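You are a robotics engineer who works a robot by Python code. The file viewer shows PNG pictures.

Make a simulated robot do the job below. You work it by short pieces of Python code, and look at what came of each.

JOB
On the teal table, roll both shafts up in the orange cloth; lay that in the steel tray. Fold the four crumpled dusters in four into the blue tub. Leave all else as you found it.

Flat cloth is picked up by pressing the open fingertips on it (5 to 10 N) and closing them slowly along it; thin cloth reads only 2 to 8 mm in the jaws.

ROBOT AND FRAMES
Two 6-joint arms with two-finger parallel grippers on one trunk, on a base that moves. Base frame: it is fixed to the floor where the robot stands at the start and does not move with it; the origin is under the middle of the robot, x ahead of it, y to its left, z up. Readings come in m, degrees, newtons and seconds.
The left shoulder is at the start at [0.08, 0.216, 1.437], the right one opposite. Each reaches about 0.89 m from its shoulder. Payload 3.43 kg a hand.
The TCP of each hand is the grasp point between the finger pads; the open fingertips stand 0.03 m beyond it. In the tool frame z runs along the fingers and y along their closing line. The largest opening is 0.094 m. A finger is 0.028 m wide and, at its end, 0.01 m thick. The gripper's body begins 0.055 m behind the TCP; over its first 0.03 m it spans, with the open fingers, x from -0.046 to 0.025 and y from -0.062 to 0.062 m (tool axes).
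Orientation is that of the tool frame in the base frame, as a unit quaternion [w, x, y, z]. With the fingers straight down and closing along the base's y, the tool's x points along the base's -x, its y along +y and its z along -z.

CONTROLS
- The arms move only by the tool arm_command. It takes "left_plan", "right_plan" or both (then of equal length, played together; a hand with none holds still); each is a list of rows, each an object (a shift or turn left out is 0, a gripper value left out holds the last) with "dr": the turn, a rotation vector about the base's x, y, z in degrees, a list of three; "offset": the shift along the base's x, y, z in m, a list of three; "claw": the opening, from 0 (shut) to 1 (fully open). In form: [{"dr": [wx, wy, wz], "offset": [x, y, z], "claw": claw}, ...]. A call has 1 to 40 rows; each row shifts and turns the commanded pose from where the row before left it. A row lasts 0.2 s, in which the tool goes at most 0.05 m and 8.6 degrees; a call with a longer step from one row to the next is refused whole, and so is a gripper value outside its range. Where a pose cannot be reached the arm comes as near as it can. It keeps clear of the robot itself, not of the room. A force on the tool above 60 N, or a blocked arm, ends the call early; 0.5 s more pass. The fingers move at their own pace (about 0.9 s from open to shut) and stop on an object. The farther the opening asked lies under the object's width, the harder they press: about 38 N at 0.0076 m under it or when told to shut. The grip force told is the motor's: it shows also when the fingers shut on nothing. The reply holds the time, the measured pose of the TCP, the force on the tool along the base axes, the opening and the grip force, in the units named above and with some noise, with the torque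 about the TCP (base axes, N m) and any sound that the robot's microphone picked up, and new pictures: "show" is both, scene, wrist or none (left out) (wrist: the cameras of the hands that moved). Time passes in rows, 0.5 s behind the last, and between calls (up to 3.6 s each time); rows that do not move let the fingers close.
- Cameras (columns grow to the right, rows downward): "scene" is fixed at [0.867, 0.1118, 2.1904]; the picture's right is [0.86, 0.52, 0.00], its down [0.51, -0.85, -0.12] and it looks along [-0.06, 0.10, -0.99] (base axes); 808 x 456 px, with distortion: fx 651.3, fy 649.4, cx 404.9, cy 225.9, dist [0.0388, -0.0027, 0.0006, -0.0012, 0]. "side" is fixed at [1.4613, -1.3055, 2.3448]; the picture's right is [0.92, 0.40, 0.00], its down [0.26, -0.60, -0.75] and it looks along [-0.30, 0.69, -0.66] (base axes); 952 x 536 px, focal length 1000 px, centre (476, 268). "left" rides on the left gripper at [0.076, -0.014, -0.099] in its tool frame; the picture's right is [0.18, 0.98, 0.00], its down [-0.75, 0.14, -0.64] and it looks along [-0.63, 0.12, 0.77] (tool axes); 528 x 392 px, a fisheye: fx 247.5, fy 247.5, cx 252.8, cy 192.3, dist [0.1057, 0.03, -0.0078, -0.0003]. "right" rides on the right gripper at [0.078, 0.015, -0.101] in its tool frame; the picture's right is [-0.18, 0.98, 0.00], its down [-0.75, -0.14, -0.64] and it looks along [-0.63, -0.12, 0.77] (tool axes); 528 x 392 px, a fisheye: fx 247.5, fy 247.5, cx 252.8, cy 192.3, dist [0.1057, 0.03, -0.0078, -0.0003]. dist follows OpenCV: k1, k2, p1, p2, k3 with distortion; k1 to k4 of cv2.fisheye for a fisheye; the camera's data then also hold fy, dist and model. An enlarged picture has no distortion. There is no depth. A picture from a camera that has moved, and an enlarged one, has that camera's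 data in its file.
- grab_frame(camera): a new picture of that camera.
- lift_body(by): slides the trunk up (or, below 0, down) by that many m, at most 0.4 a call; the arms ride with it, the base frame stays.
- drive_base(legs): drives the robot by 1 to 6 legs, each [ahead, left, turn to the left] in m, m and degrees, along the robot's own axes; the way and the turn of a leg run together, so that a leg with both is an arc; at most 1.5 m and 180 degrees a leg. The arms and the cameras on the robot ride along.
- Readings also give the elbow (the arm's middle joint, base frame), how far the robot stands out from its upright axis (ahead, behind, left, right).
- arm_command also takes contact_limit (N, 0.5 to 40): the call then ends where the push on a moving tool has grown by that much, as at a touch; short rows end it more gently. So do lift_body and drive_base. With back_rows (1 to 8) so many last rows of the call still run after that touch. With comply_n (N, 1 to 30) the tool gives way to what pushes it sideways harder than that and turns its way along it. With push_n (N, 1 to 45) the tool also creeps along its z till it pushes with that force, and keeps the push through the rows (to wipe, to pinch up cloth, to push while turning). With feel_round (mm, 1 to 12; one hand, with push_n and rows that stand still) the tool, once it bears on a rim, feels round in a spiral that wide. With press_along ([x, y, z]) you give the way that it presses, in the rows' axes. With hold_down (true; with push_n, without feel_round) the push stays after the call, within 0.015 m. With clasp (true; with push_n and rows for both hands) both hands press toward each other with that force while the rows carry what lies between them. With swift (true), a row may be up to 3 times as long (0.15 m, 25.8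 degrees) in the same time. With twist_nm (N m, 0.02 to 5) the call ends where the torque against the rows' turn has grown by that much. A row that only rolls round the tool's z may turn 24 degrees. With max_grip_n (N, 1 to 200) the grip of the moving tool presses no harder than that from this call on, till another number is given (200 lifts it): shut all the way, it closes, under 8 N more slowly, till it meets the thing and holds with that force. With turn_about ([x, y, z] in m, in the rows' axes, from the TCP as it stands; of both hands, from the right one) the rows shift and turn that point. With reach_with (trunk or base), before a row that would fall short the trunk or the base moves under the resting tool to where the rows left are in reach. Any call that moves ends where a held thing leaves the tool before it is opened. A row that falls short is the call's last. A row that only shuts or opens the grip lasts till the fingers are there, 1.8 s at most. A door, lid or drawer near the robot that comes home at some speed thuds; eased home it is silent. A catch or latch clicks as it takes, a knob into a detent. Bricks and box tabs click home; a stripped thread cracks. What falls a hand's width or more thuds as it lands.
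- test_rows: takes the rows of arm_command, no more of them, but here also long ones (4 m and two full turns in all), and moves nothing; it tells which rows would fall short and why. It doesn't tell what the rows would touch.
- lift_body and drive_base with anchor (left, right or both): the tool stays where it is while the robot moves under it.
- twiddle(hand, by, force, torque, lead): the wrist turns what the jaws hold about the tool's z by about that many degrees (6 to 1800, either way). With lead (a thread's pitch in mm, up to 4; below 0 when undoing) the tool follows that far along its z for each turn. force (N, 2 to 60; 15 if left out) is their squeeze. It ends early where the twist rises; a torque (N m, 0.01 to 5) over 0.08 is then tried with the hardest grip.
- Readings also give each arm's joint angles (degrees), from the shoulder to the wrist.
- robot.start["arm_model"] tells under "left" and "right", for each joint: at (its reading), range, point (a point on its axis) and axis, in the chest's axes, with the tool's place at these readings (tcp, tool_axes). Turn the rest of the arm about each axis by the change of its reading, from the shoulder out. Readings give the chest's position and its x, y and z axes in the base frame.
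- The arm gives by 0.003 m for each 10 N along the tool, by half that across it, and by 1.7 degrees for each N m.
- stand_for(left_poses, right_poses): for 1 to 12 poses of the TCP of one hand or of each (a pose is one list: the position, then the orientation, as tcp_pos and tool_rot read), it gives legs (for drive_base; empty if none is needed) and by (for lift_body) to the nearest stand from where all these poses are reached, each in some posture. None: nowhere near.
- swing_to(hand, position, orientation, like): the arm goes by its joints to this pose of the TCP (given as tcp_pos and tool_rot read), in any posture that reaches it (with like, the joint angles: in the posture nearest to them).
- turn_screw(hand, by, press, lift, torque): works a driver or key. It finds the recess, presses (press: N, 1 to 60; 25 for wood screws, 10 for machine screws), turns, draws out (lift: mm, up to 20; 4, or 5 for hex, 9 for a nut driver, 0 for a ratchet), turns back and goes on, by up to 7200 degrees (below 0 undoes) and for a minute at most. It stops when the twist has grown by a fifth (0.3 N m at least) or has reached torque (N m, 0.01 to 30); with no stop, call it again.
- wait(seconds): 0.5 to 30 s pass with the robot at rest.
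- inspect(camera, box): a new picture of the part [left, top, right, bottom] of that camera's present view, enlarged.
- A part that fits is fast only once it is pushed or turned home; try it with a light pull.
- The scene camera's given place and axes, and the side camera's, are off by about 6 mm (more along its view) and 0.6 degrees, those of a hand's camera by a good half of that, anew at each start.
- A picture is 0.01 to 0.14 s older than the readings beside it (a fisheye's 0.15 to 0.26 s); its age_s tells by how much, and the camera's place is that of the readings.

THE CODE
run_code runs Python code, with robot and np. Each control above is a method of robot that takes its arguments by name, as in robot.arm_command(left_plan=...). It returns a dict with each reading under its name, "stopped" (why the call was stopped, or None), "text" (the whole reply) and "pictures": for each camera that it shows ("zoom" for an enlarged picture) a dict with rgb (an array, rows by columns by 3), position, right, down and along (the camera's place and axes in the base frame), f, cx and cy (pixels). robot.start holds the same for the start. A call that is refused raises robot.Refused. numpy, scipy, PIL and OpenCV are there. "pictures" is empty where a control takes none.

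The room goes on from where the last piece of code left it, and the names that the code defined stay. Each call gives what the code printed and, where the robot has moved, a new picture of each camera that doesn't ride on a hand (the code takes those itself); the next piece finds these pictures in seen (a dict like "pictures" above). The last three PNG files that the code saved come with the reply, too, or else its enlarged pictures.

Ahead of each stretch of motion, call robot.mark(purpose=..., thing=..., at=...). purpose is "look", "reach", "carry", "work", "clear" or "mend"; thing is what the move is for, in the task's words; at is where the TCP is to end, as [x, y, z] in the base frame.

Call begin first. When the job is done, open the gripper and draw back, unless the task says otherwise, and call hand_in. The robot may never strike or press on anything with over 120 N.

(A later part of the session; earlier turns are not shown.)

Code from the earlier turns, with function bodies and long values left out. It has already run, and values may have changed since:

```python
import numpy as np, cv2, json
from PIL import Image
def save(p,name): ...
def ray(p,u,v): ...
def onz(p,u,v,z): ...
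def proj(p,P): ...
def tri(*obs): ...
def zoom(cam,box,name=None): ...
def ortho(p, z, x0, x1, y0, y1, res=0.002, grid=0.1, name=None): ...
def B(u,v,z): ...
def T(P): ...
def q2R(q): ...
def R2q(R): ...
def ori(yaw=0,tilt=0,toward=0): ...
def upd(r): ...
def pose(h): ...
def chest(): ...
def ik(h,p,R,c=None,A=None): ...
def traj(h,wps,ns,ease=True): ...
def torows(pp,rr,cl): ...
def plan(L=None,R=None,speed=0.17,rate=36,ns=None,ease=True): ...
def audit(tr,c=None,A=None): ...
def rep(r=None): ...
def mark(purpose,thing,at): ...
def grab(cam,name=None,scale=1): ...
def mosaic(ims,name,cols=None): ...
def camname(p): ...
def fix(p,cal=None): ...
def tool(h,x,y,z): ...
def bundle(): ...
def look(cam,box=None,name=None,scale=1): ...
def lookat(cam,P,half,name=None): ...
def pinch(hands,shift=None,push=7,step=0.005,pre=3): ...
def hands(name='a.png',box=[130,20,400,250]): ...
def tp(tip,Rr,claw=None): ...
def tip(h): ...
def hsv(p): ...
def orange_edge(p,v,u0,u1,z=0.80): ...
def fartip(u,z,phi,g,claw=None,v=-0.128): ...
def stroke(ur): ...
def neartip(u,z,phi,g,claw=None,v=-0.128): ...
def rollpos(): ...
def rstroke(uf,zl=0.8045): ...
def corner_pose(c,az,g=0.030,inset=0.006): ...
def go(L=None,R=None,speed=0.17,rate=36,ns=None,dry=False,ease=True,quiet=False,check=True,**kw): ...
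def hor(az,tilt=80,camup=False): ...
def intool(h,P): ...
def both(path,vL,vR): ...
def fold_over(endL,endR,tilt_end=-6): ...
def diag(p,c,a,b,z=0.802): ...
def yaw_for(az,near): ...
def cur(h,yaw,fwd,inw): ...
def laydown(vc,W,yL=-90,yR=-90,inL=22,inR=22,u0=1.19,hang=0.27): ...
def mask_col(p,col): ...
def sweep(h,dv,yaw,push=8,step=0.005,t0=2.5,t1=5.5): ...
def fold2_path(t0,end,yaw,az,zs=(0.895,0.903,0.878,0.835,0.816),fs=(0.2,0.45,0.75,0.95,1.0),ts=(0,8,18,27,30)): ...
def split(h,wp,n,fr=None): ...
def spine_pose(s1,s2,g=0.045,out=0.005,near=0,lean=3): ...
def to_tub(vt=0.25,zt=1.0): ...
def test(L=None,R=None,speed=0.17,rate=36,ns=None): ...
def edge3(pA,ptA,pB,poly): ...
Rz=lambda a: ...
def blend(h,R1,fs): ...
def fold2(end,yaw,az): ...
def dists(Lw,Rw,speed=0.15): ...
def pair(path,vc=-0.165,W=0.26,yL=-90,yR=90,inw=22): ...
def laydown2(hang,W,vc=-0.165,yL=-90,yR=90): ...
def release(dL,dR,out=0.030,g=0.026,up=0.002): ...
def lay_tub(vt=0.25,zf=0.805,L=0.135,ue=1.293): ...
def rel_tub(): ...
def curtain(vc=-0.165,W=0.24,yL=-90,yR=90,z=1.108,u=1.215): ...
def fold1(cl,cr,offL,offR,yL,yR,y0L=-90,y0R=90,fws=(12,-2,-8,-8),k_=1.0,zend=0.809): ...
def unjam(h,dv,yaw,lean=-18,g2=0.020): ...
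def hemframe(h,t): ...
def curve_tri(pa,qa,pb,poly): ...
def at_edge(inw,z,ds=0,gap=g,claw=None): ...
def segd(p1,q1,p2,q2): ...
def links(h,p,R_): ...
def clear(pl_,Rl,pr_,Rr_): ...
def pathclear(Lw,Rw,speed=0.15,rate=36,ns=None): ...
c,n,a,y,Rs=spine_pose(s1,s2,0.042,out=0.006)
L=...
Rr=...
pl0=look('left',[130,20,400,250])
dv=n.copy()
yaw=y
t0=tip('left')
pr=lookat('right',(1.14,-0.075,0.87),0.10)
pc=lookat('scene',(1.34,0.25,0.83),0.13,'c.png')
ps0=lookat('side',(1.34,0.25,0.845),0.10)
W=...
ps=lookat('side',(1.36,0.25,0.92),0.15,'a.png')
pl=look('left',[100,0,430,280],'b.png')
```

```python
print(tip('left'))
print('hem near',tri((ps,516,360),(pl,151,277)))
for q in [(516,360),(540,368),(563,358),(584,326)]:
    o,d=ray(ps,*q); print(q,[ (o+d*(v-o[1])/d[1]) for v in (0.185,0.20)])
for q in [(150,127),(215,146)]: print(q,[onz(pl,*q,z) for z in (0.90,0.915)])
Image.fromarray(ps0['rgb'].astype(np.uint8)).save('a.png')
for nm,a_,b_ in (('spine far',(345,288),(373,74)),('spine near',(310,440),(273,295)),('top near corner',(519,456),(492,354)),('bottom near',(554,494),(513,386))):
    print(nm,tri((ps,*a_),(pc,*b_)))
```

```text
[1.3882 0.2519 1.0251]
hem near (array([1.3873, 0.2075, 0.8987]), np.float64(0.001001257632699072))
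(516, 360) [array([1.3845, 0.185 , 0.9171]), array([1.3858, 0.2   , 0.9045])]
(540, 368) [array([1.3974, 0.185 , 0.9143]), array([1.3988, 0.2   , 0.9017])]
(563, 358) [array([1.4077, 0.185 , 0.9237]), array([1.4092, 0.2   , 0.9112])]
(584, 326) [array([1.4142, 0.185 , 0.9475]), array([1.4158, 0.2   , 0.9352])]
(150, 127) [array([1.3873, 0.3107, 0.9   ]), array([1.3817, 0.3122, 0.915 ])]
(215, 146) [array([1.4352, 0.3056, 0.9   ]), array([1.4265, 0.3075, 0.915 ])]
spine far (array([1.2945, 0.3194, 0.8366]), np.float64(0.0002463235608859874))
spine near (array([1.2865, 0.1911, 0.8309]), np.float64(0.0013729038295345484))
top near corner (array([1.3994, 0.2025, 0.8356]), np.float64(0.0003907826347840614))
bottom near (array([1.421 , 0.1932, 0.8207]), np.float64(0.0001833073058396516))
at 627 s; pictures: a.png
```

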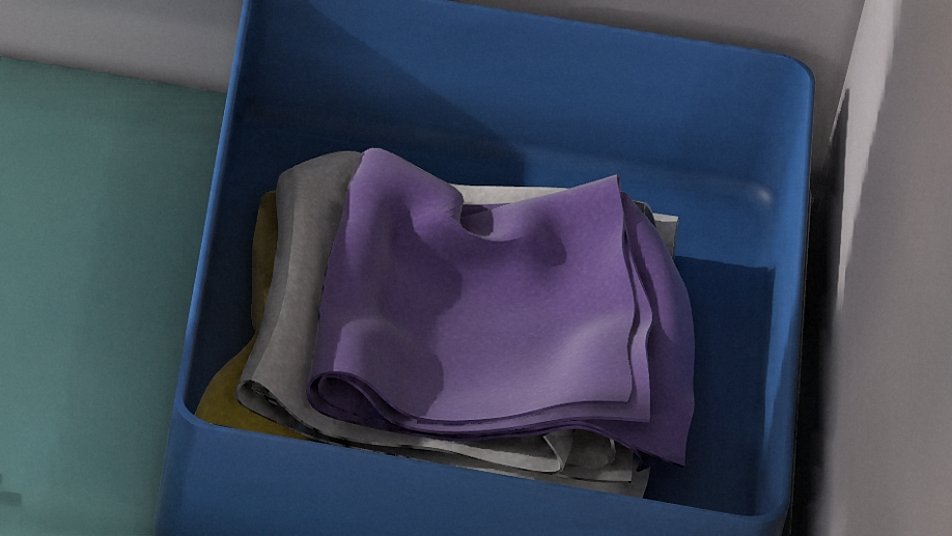

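```python
P=[(1.396,0.992,33),(1.409,0.966,33),(1.387,0.941,31),(1.347,0.906,25),(1.309,0.872,18),(1.290,0.853,14)]
W=[tp((u,0.252,z),ori(-90,t,0)) for u,z,t in P]
mark('carry','red duster into the blue tub',W[-1][0])
r=go(L=W,speed=[0.08,0.08,0.12,0.13,0.12,0.08])
ps=lookat('side',(1.34,0.25,0.85),0.10,'a.png')
pl=look('left',[100,0,430,280],'b.png')
```

```text
left [1.2825 0.2522 0.8819] z [ 0.24  0.   -0.97] F [ 0.9 -1.2  2.2] gap 0.0037 grip 9.7
right [ 1.0542 -0.3829  1.0007] z [ 0.52  0.09 -0.85] F [-1.4  2.4  3.5] gap 0.0939 grip 0.0
  > left joints allow a turn about the tool's z of: [70.0, -270.0]
at 630 s; pictures: scene, side, a.png, b.png
```

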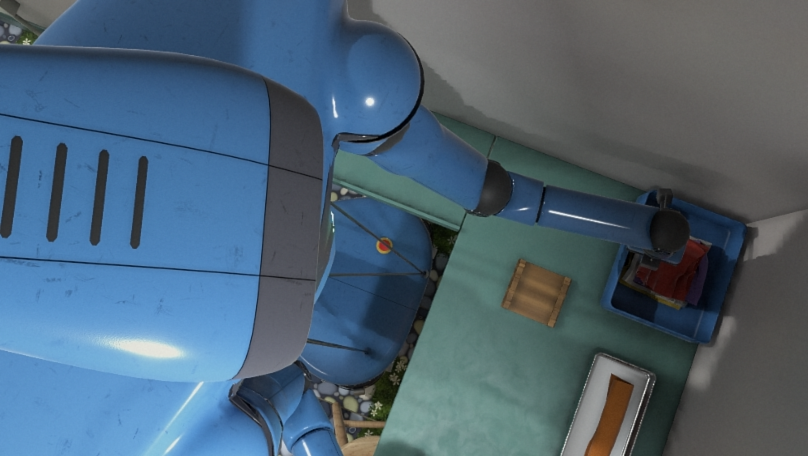

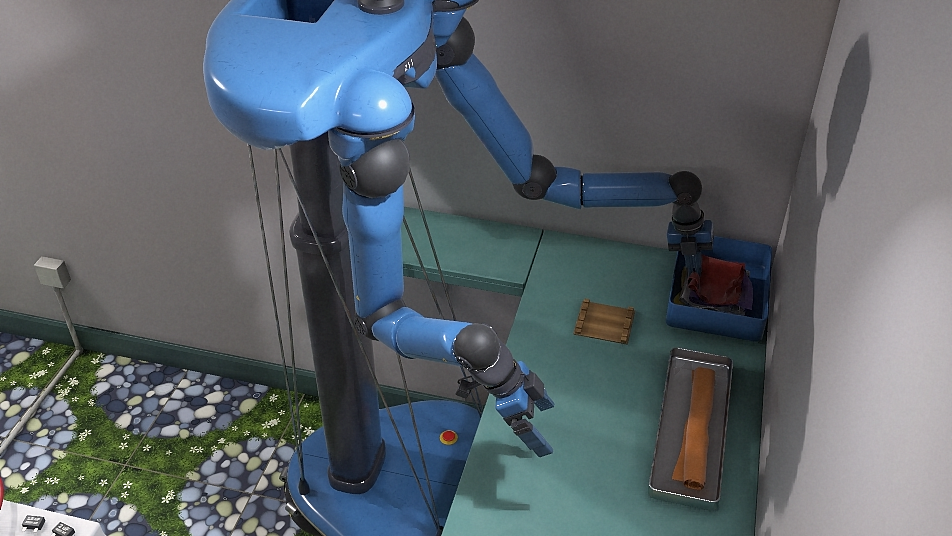

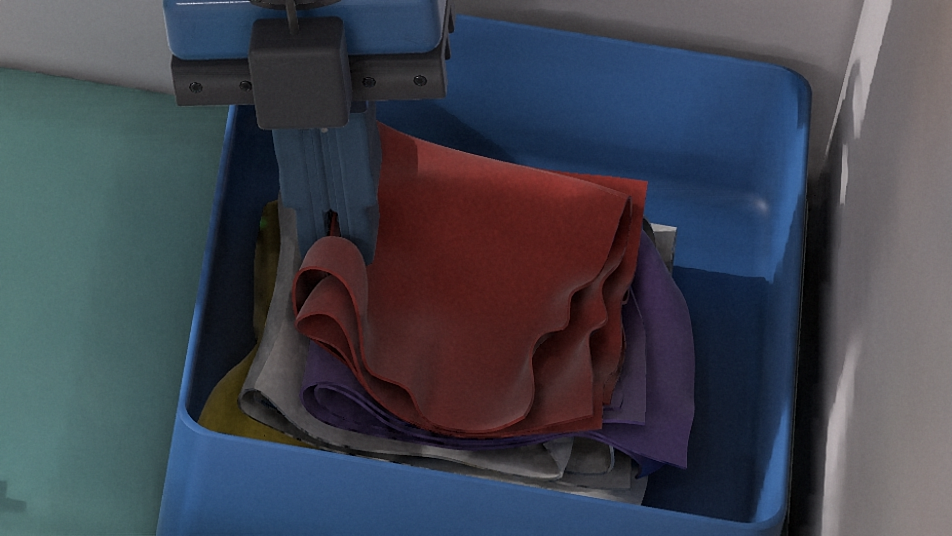

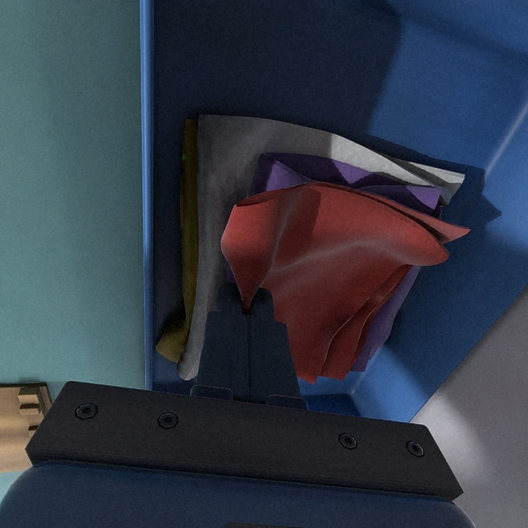

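```python
t0=tip('left'); Rr=ori(-90,10,0)
W=[tp(t0+np.array([0.003,0,0]),Rr,0.022),tp(t0+np.array([-0.002,0,0.02]),Rr),tp((t0[0]-0.004,t0[1],0.90),Rr)]
mark('clear','red duster',W[-1][0])
r=go(L=W,ns=[3,2,2])
ps=lookat('side',(1.34,0.25,0.85),0.09,'a.png')
pl=look('left',[100,0,430,280],'b.png')
pc=lookat('scene',(1.34,0.25,0.845),0.11,'c.png')
```

```text
left [1.2806 0.2521 0.9304] z [ 0.17 -0.   -0.98] F [-0.2 -1.   0.4] gap 0.0218 grip 0.0
right [ 1.0541 -0.383   1.0007] z [ 0.52  0.09 -0.85] F [-1.5  2.4  3.6] gap 0.0939 grip 0.1
  > left joints allow a turn about the tool's z of: [70.0, -270.0]
at 632 s; pictures: scene, side, a.png, b.png, c.png
```

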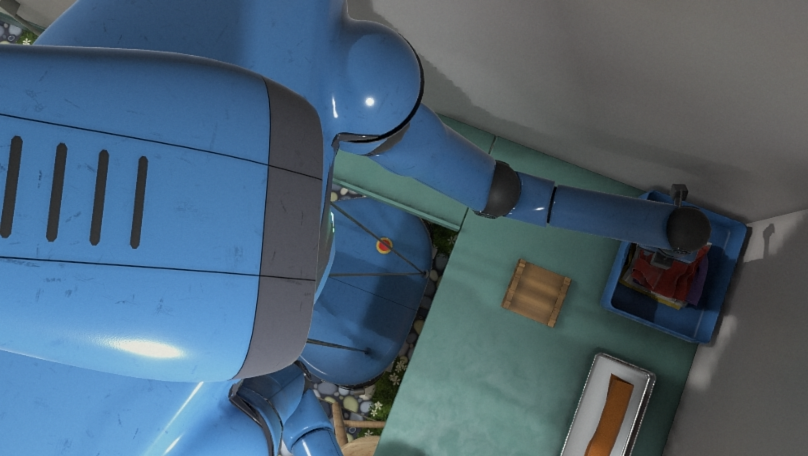

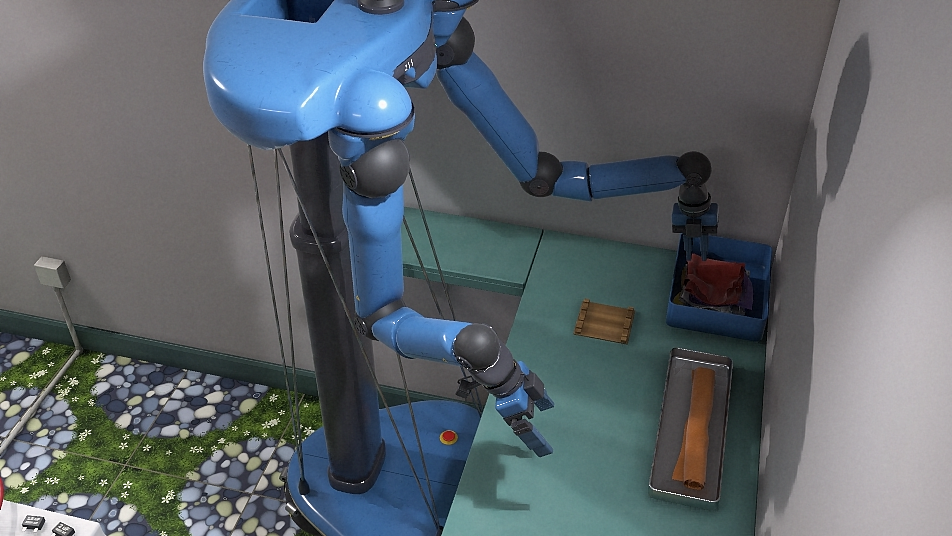

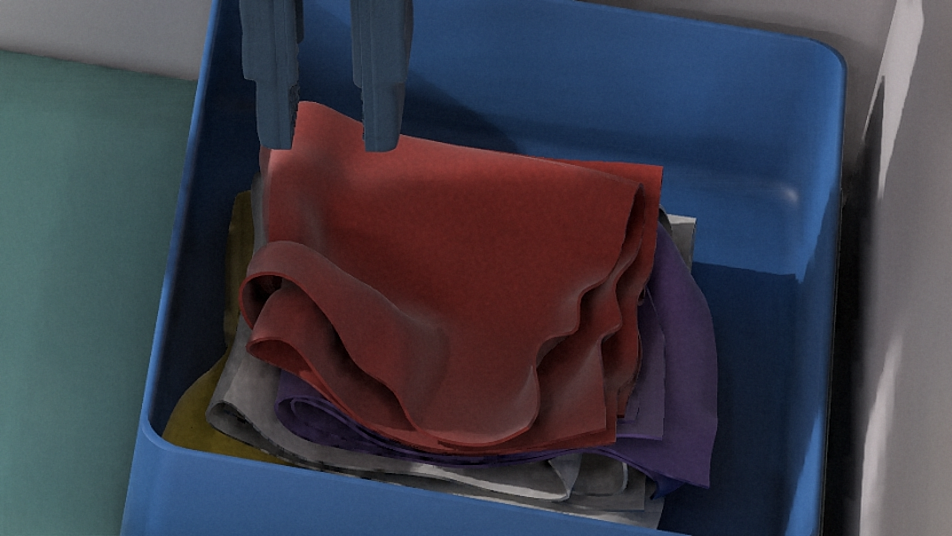

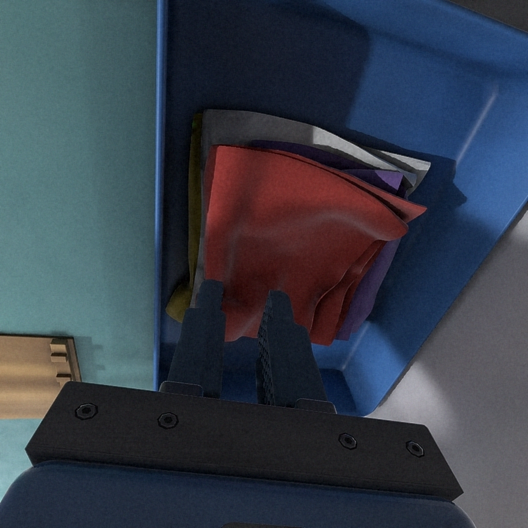

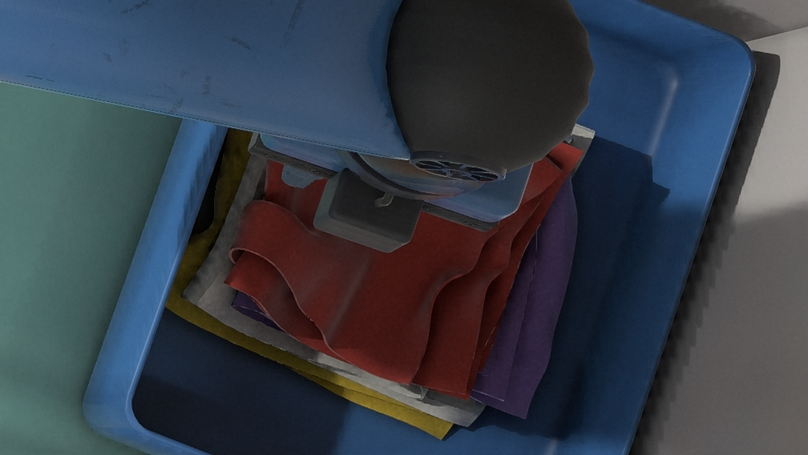

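```python
edgeS=[(243,295),(250,275),(275,272),(305,288),(335,325),(355,362),(390,392),(415,428),(450,443),(490,442),(525,428)]
for q in [(231,255),(245,249),(270,260),(292,290),(315,325),(335,352),(370,372),(410,384)]:
    X,e=edge3(pc,q,ps,edgeS); print('top near edge',q,X,round(e,4))
print('2nd corner',tri((ps,615,441),(pc,468,399)))
print('far corner',tri((ps,663,167),(pl,426,208)),tri((ps,642,184),(pl,408,228)))
print('spine far',tri((ps,300,101),(pl,217,146)))
hemS=[(525,428),(538,400),(536,360),(548,338),(578,325),(580,297),(612,265),(632,215)]
for q in [(425,350),(432,310),(442,285),(470,268)]:
    X,e=edge3(pc,q,ps,hemS); print('top hem',q,X,round(e,4))
```

```text
top near edge (231, 255) [1.2665 0.2077 0.8585] 0.0004
top near edge (245, 249) [1.2691 0.2111 0.8651] 0.0
top near edge (270, 260) [1.2806 0.2105 0.8659] 0.0001
top near edge (292, 290) [1.2965 0.2031 0.8572] 0.0
top near edge (315, 325) [1.3161 0.1949 0.8408] 0.0001
top near edge (335, 352) [1.3318 0.1885 0.8301] 0.0001
top near edge (370, 372) [1.3484 0.1854 0.8328] 0.0
top near edge (410, 384) [1.3619 0.185  0.8429] 0.001
2nd corner (array([1.3898, 0.1888, 0.84  ]), np.float64(0.00017886470668408442))
far corner (array([1.3954, 0.3065, 0.8593]), np.float64(0.0004357135110031854)) (array([1.3891, 0.2945, 0.8606]), np.float64(0.0006102044484783095))
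spine far (array([1.2727, 0.3153, 0.8544]), np.float64(0.0030256235158446065))
top hem (425, 350) [1.3633 0.2015 0.8456] 0.0
top hem (432, 310) [1.3626 0.2203 0.8401] 0.0
top hem (442, 285) [1.3647 0.2333 0.8359] 0.0
top hem (470, 268) [1.3736 0.2449 0.8365] 0.0
at 632 s; pictures: none, as the robot has not moved
```

```python
Rr=ori(-90,16,0); R2=ori(-90,19,0)
W=[tp((1.322,0.228,0.888),ori(-90,13,0),0.012),tp((1.344,0.209,0.852),Rr,0.005),tp((1.347,0.207,0.8345),Rr),tp((1.374,0.205,0.8365),R2)]
test(W,None,[0.12,0.1,0.05,0.04])
mark('work','red duster (smooth the top layer)',W[-1][0])
r=go(L=W,speed=[0.12,0.1,0.05,0.04])
ps=lookat('side',(1.34,0.25,0.85),0.09,'a.png')
pl=look('left',[100,0,430,280],'b.png')
```

```text
[2 3 2 4] 11 every row is in reach
left jmin [  2.  27.  44.   1. -94. -97.] jmax [  8.  39.  76.   2. -63. -92.] jend [  2.  39.  44.   1. -63. -92.] elbow vmax 0.210 zmin 1.093 wrist vmax 0.253 cam vmax 0.328 zmin 0.954
left [1.3646 0.2051 0.8641] z [ 0.33  0.   -0.95] F [ 2.4 -0.4  1.7] gap 0.0046 grip 0.1
right [ 1.0542 -0.3829  1.0007] z [ 0.52  0.09 -0.85] F [-0.8  1.5  2.9] gap 0.0939 grip 0.0
  > left joints allow a turn about the tool's z of: [80.0, -260.0]
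at 635 s; pictures: scene, side, a.png, b.png
```

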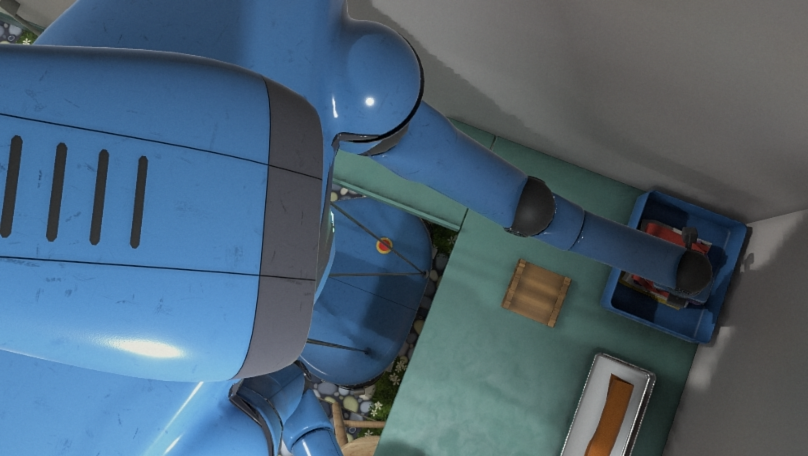

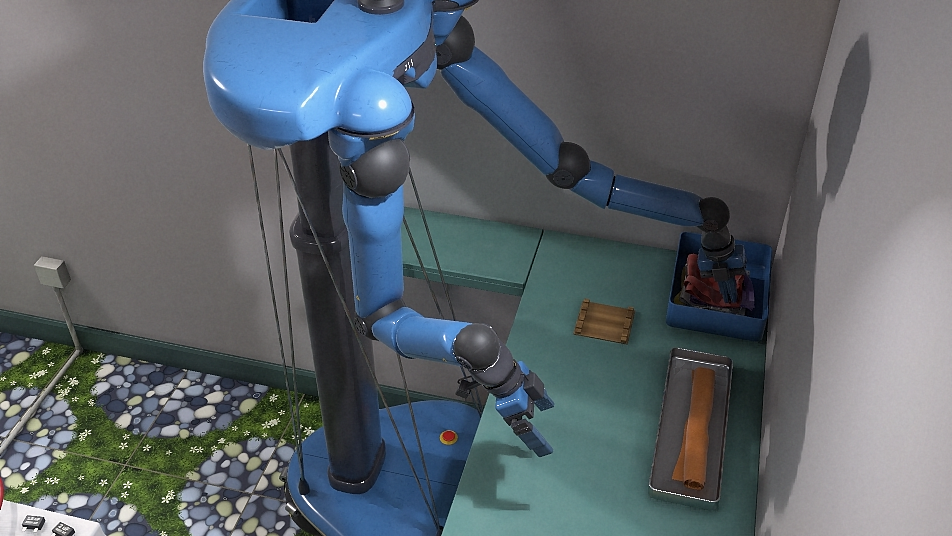

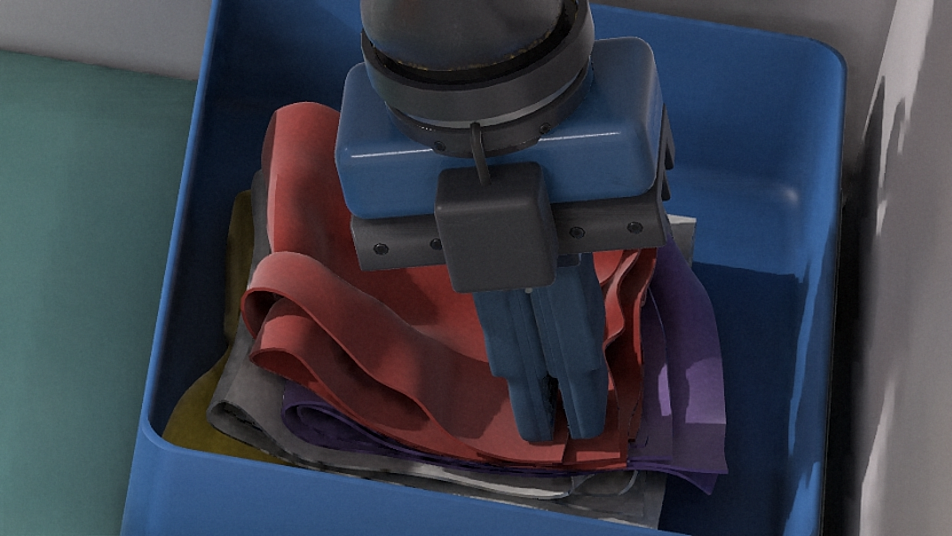

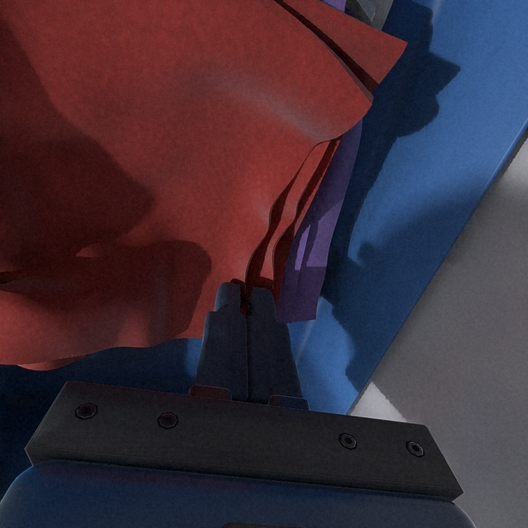

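```python
t0=tip('left')
W=[tp((t0[0]+0.002,t0[1],0.865),ori(-90,19,0)),tp((1.335,0.205,0.925),ori(-87,18,0),0.03),tp((1.21,0.195,0.96),ori(-72,22,0),0.07),tp((1.07,0.18,0.975),ori(-50,30,0),0.094)]
test(W,None,[0.08,0.17,0.2,0.2])
mark('clear','red duster',W[-1][0])
r=go(L=W,speed=[0.08,0.17,0.2,0.2])
ps=lookat('side',(1.34,0.25,0.845),0.10,'a.png')
pc=lookat('scene',(1.34,0.25,0.845),0.13,'b.png')
pt=lookat('side',(1.325,-0.16,0.82),0.16,'c.png')
```

```text
[2 3 4 4] 13 every row is in reach
left jmin [ -1. -17.  44.  -1. -99. -93.] jmax [  2.  39. 139.   1. -63. -49.] jend [ -1. -17. 139.  -1. -92. -49.] elbow vmax 0.193 zmin 1.033 wrist vmax 0.205 cam vmax 0.281 zmin 0.953
left [1.0551 0.1798 1.0015] z [ 0.5   0.   -0.87] F [ 2.2 -0.8  1.2] gap 0.0935 grip 0.1
right [ 1.0544 -0.3829  1.0006] z [ 0.52  0.09 -0.85] F [-1.7  2.   2.4] gap 0.0939 grip 0.1
  > left joints allow a turn about the tool's z of: [120.0, -220.0]
at 638 s; pictures: scene, side, a.png, b.png, c.png
```

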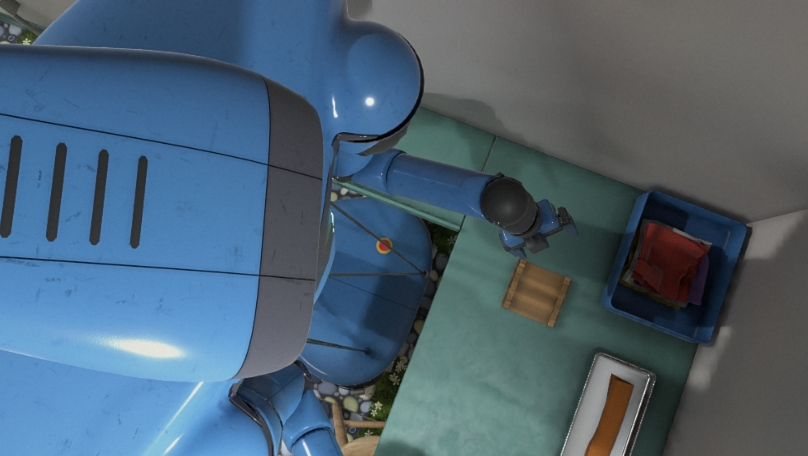

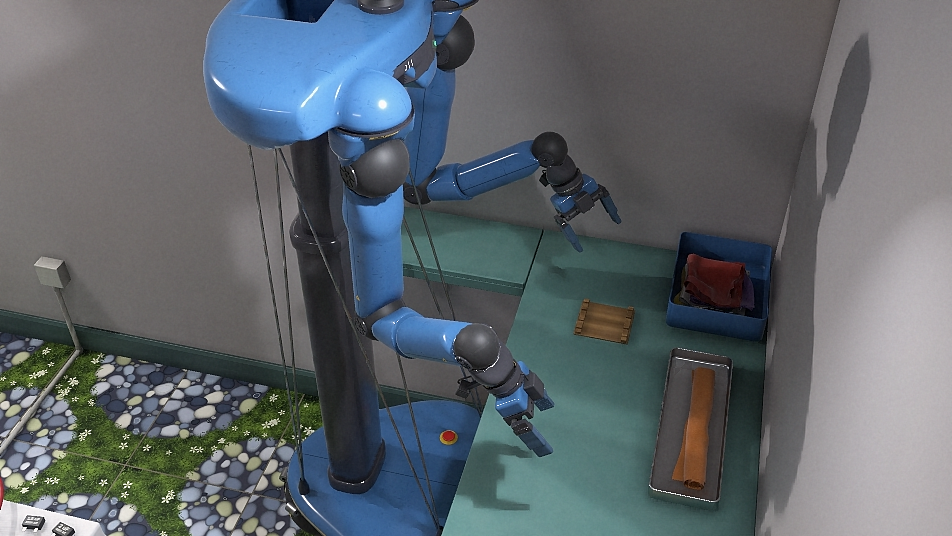

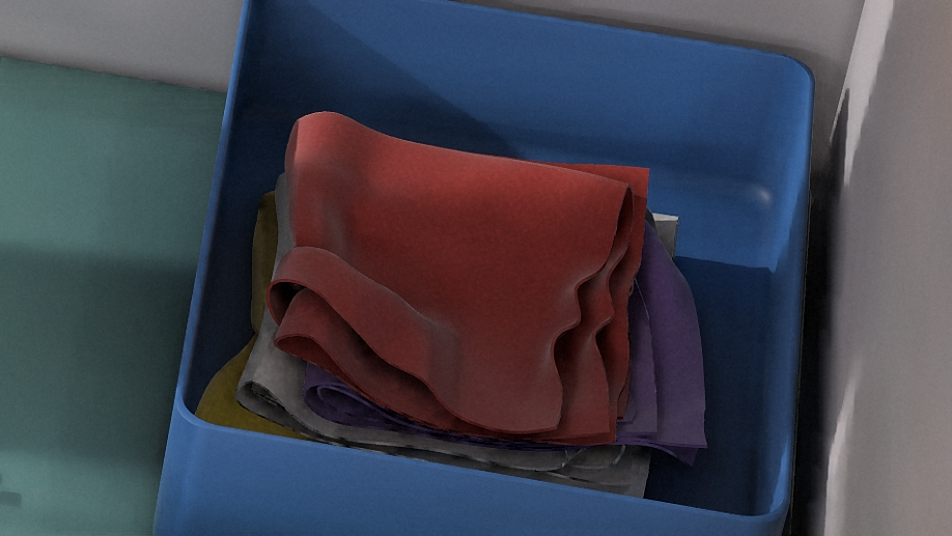

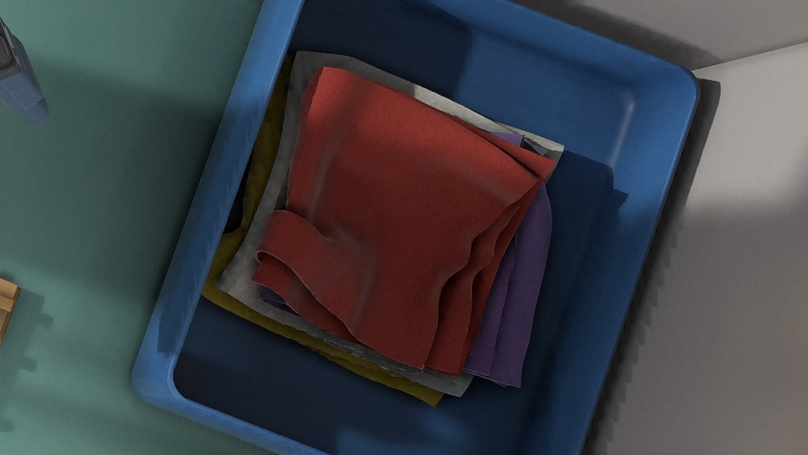

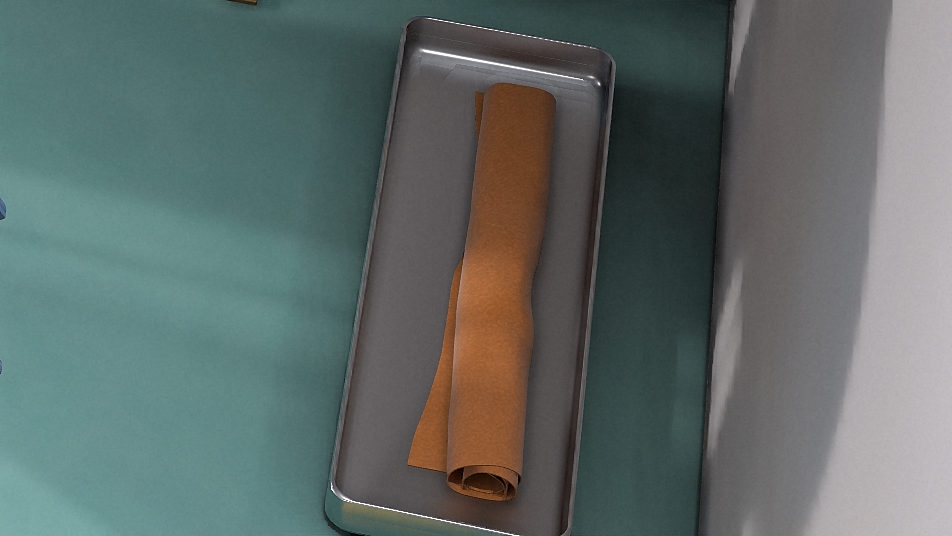

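```python
S0=robot.start['pictures']
n_side=robot.grab_frame(camera='side')['pictures']['side']['rgb']; n_sc=robot.grab_frame(camera='scene')['pictures']['scene']['rgb']
mosaic([S0['side']['rgb'],n_side],'a.png',cols=1)
mosaic([S0['scene']['rgb'],n_sc],'b.png',cols=1)
print('red corners',tri((ps,556,430),(pc,423,368)),tri((ps,615,442),(pc,462,373)),'bulge top',tri((ps,305,247),(pc,283,210)))
```

```text
a.png tile 952 536
b.png tile 808 456
red corners (array([1.3743, 0.1853, 0.8342]), np.float64(0.0005917292811236695)) (array([1.396 , 0.1911, 0.8284]), np.float64(0.0010494250690480083)) bulge top (array([1.2753, 0.2339, 0.856 ]), np.float64(0.002569961273858468))
at 638 s; pictures: a.png, b.png
```

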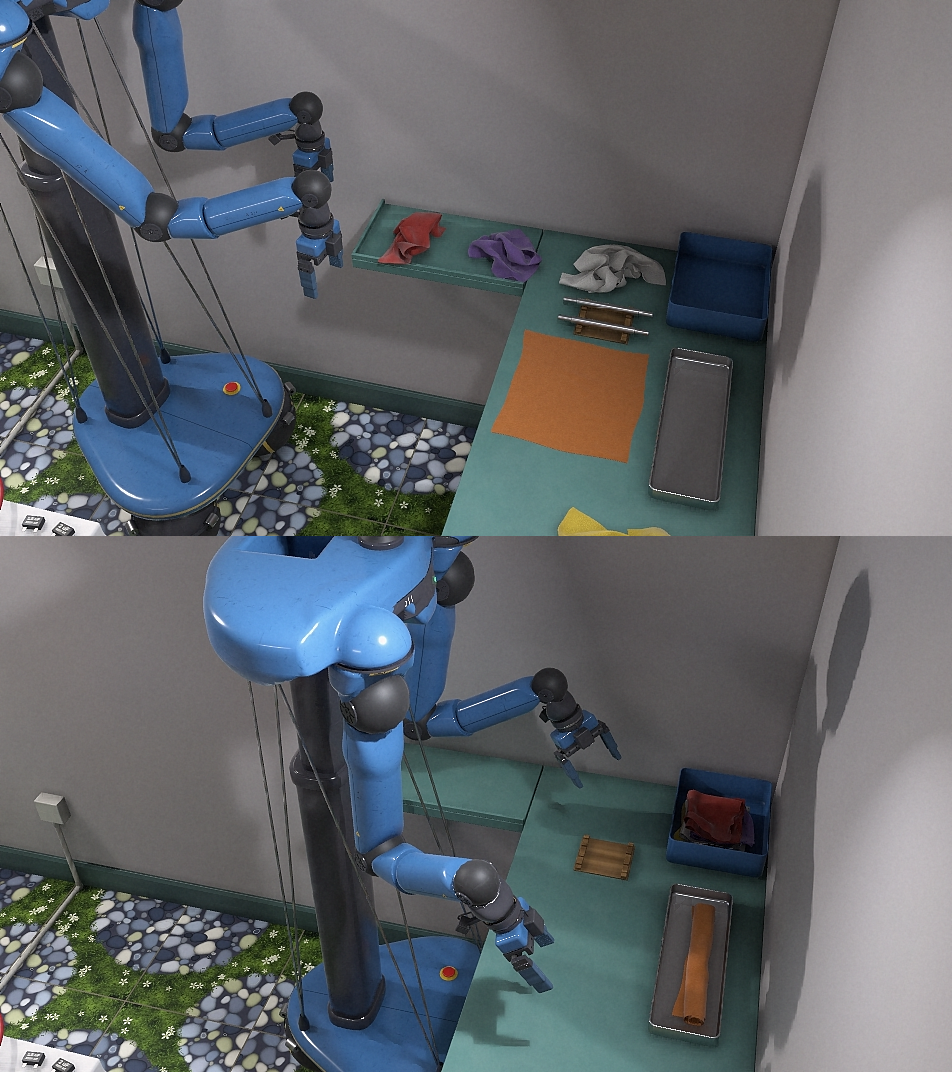

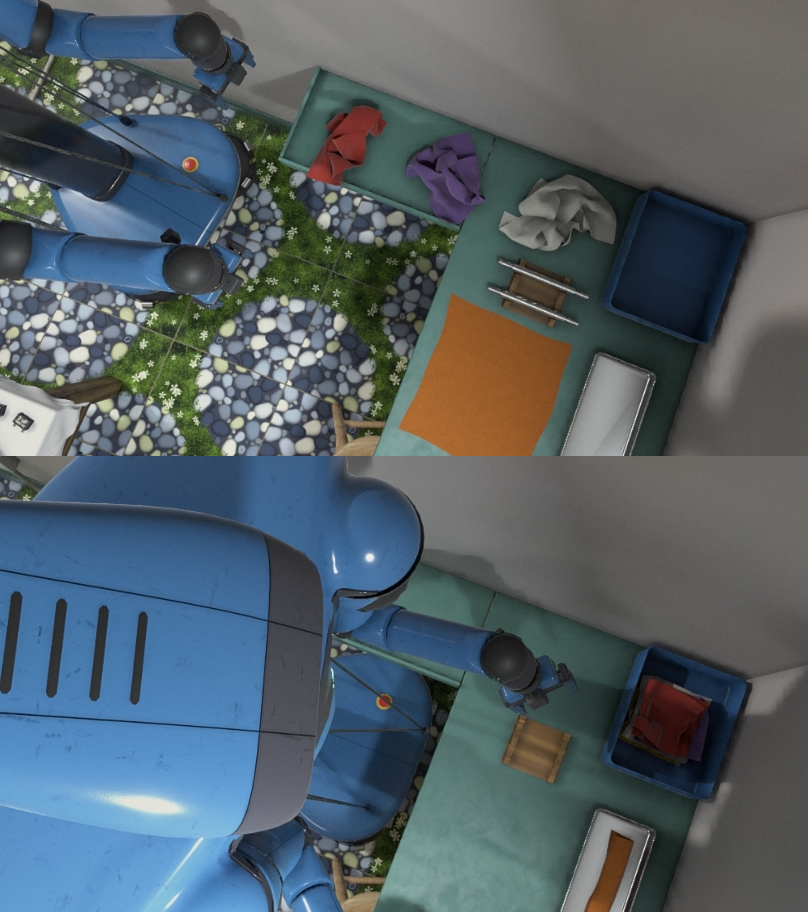

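Request:
hand_in()

```text
Handed in.
```

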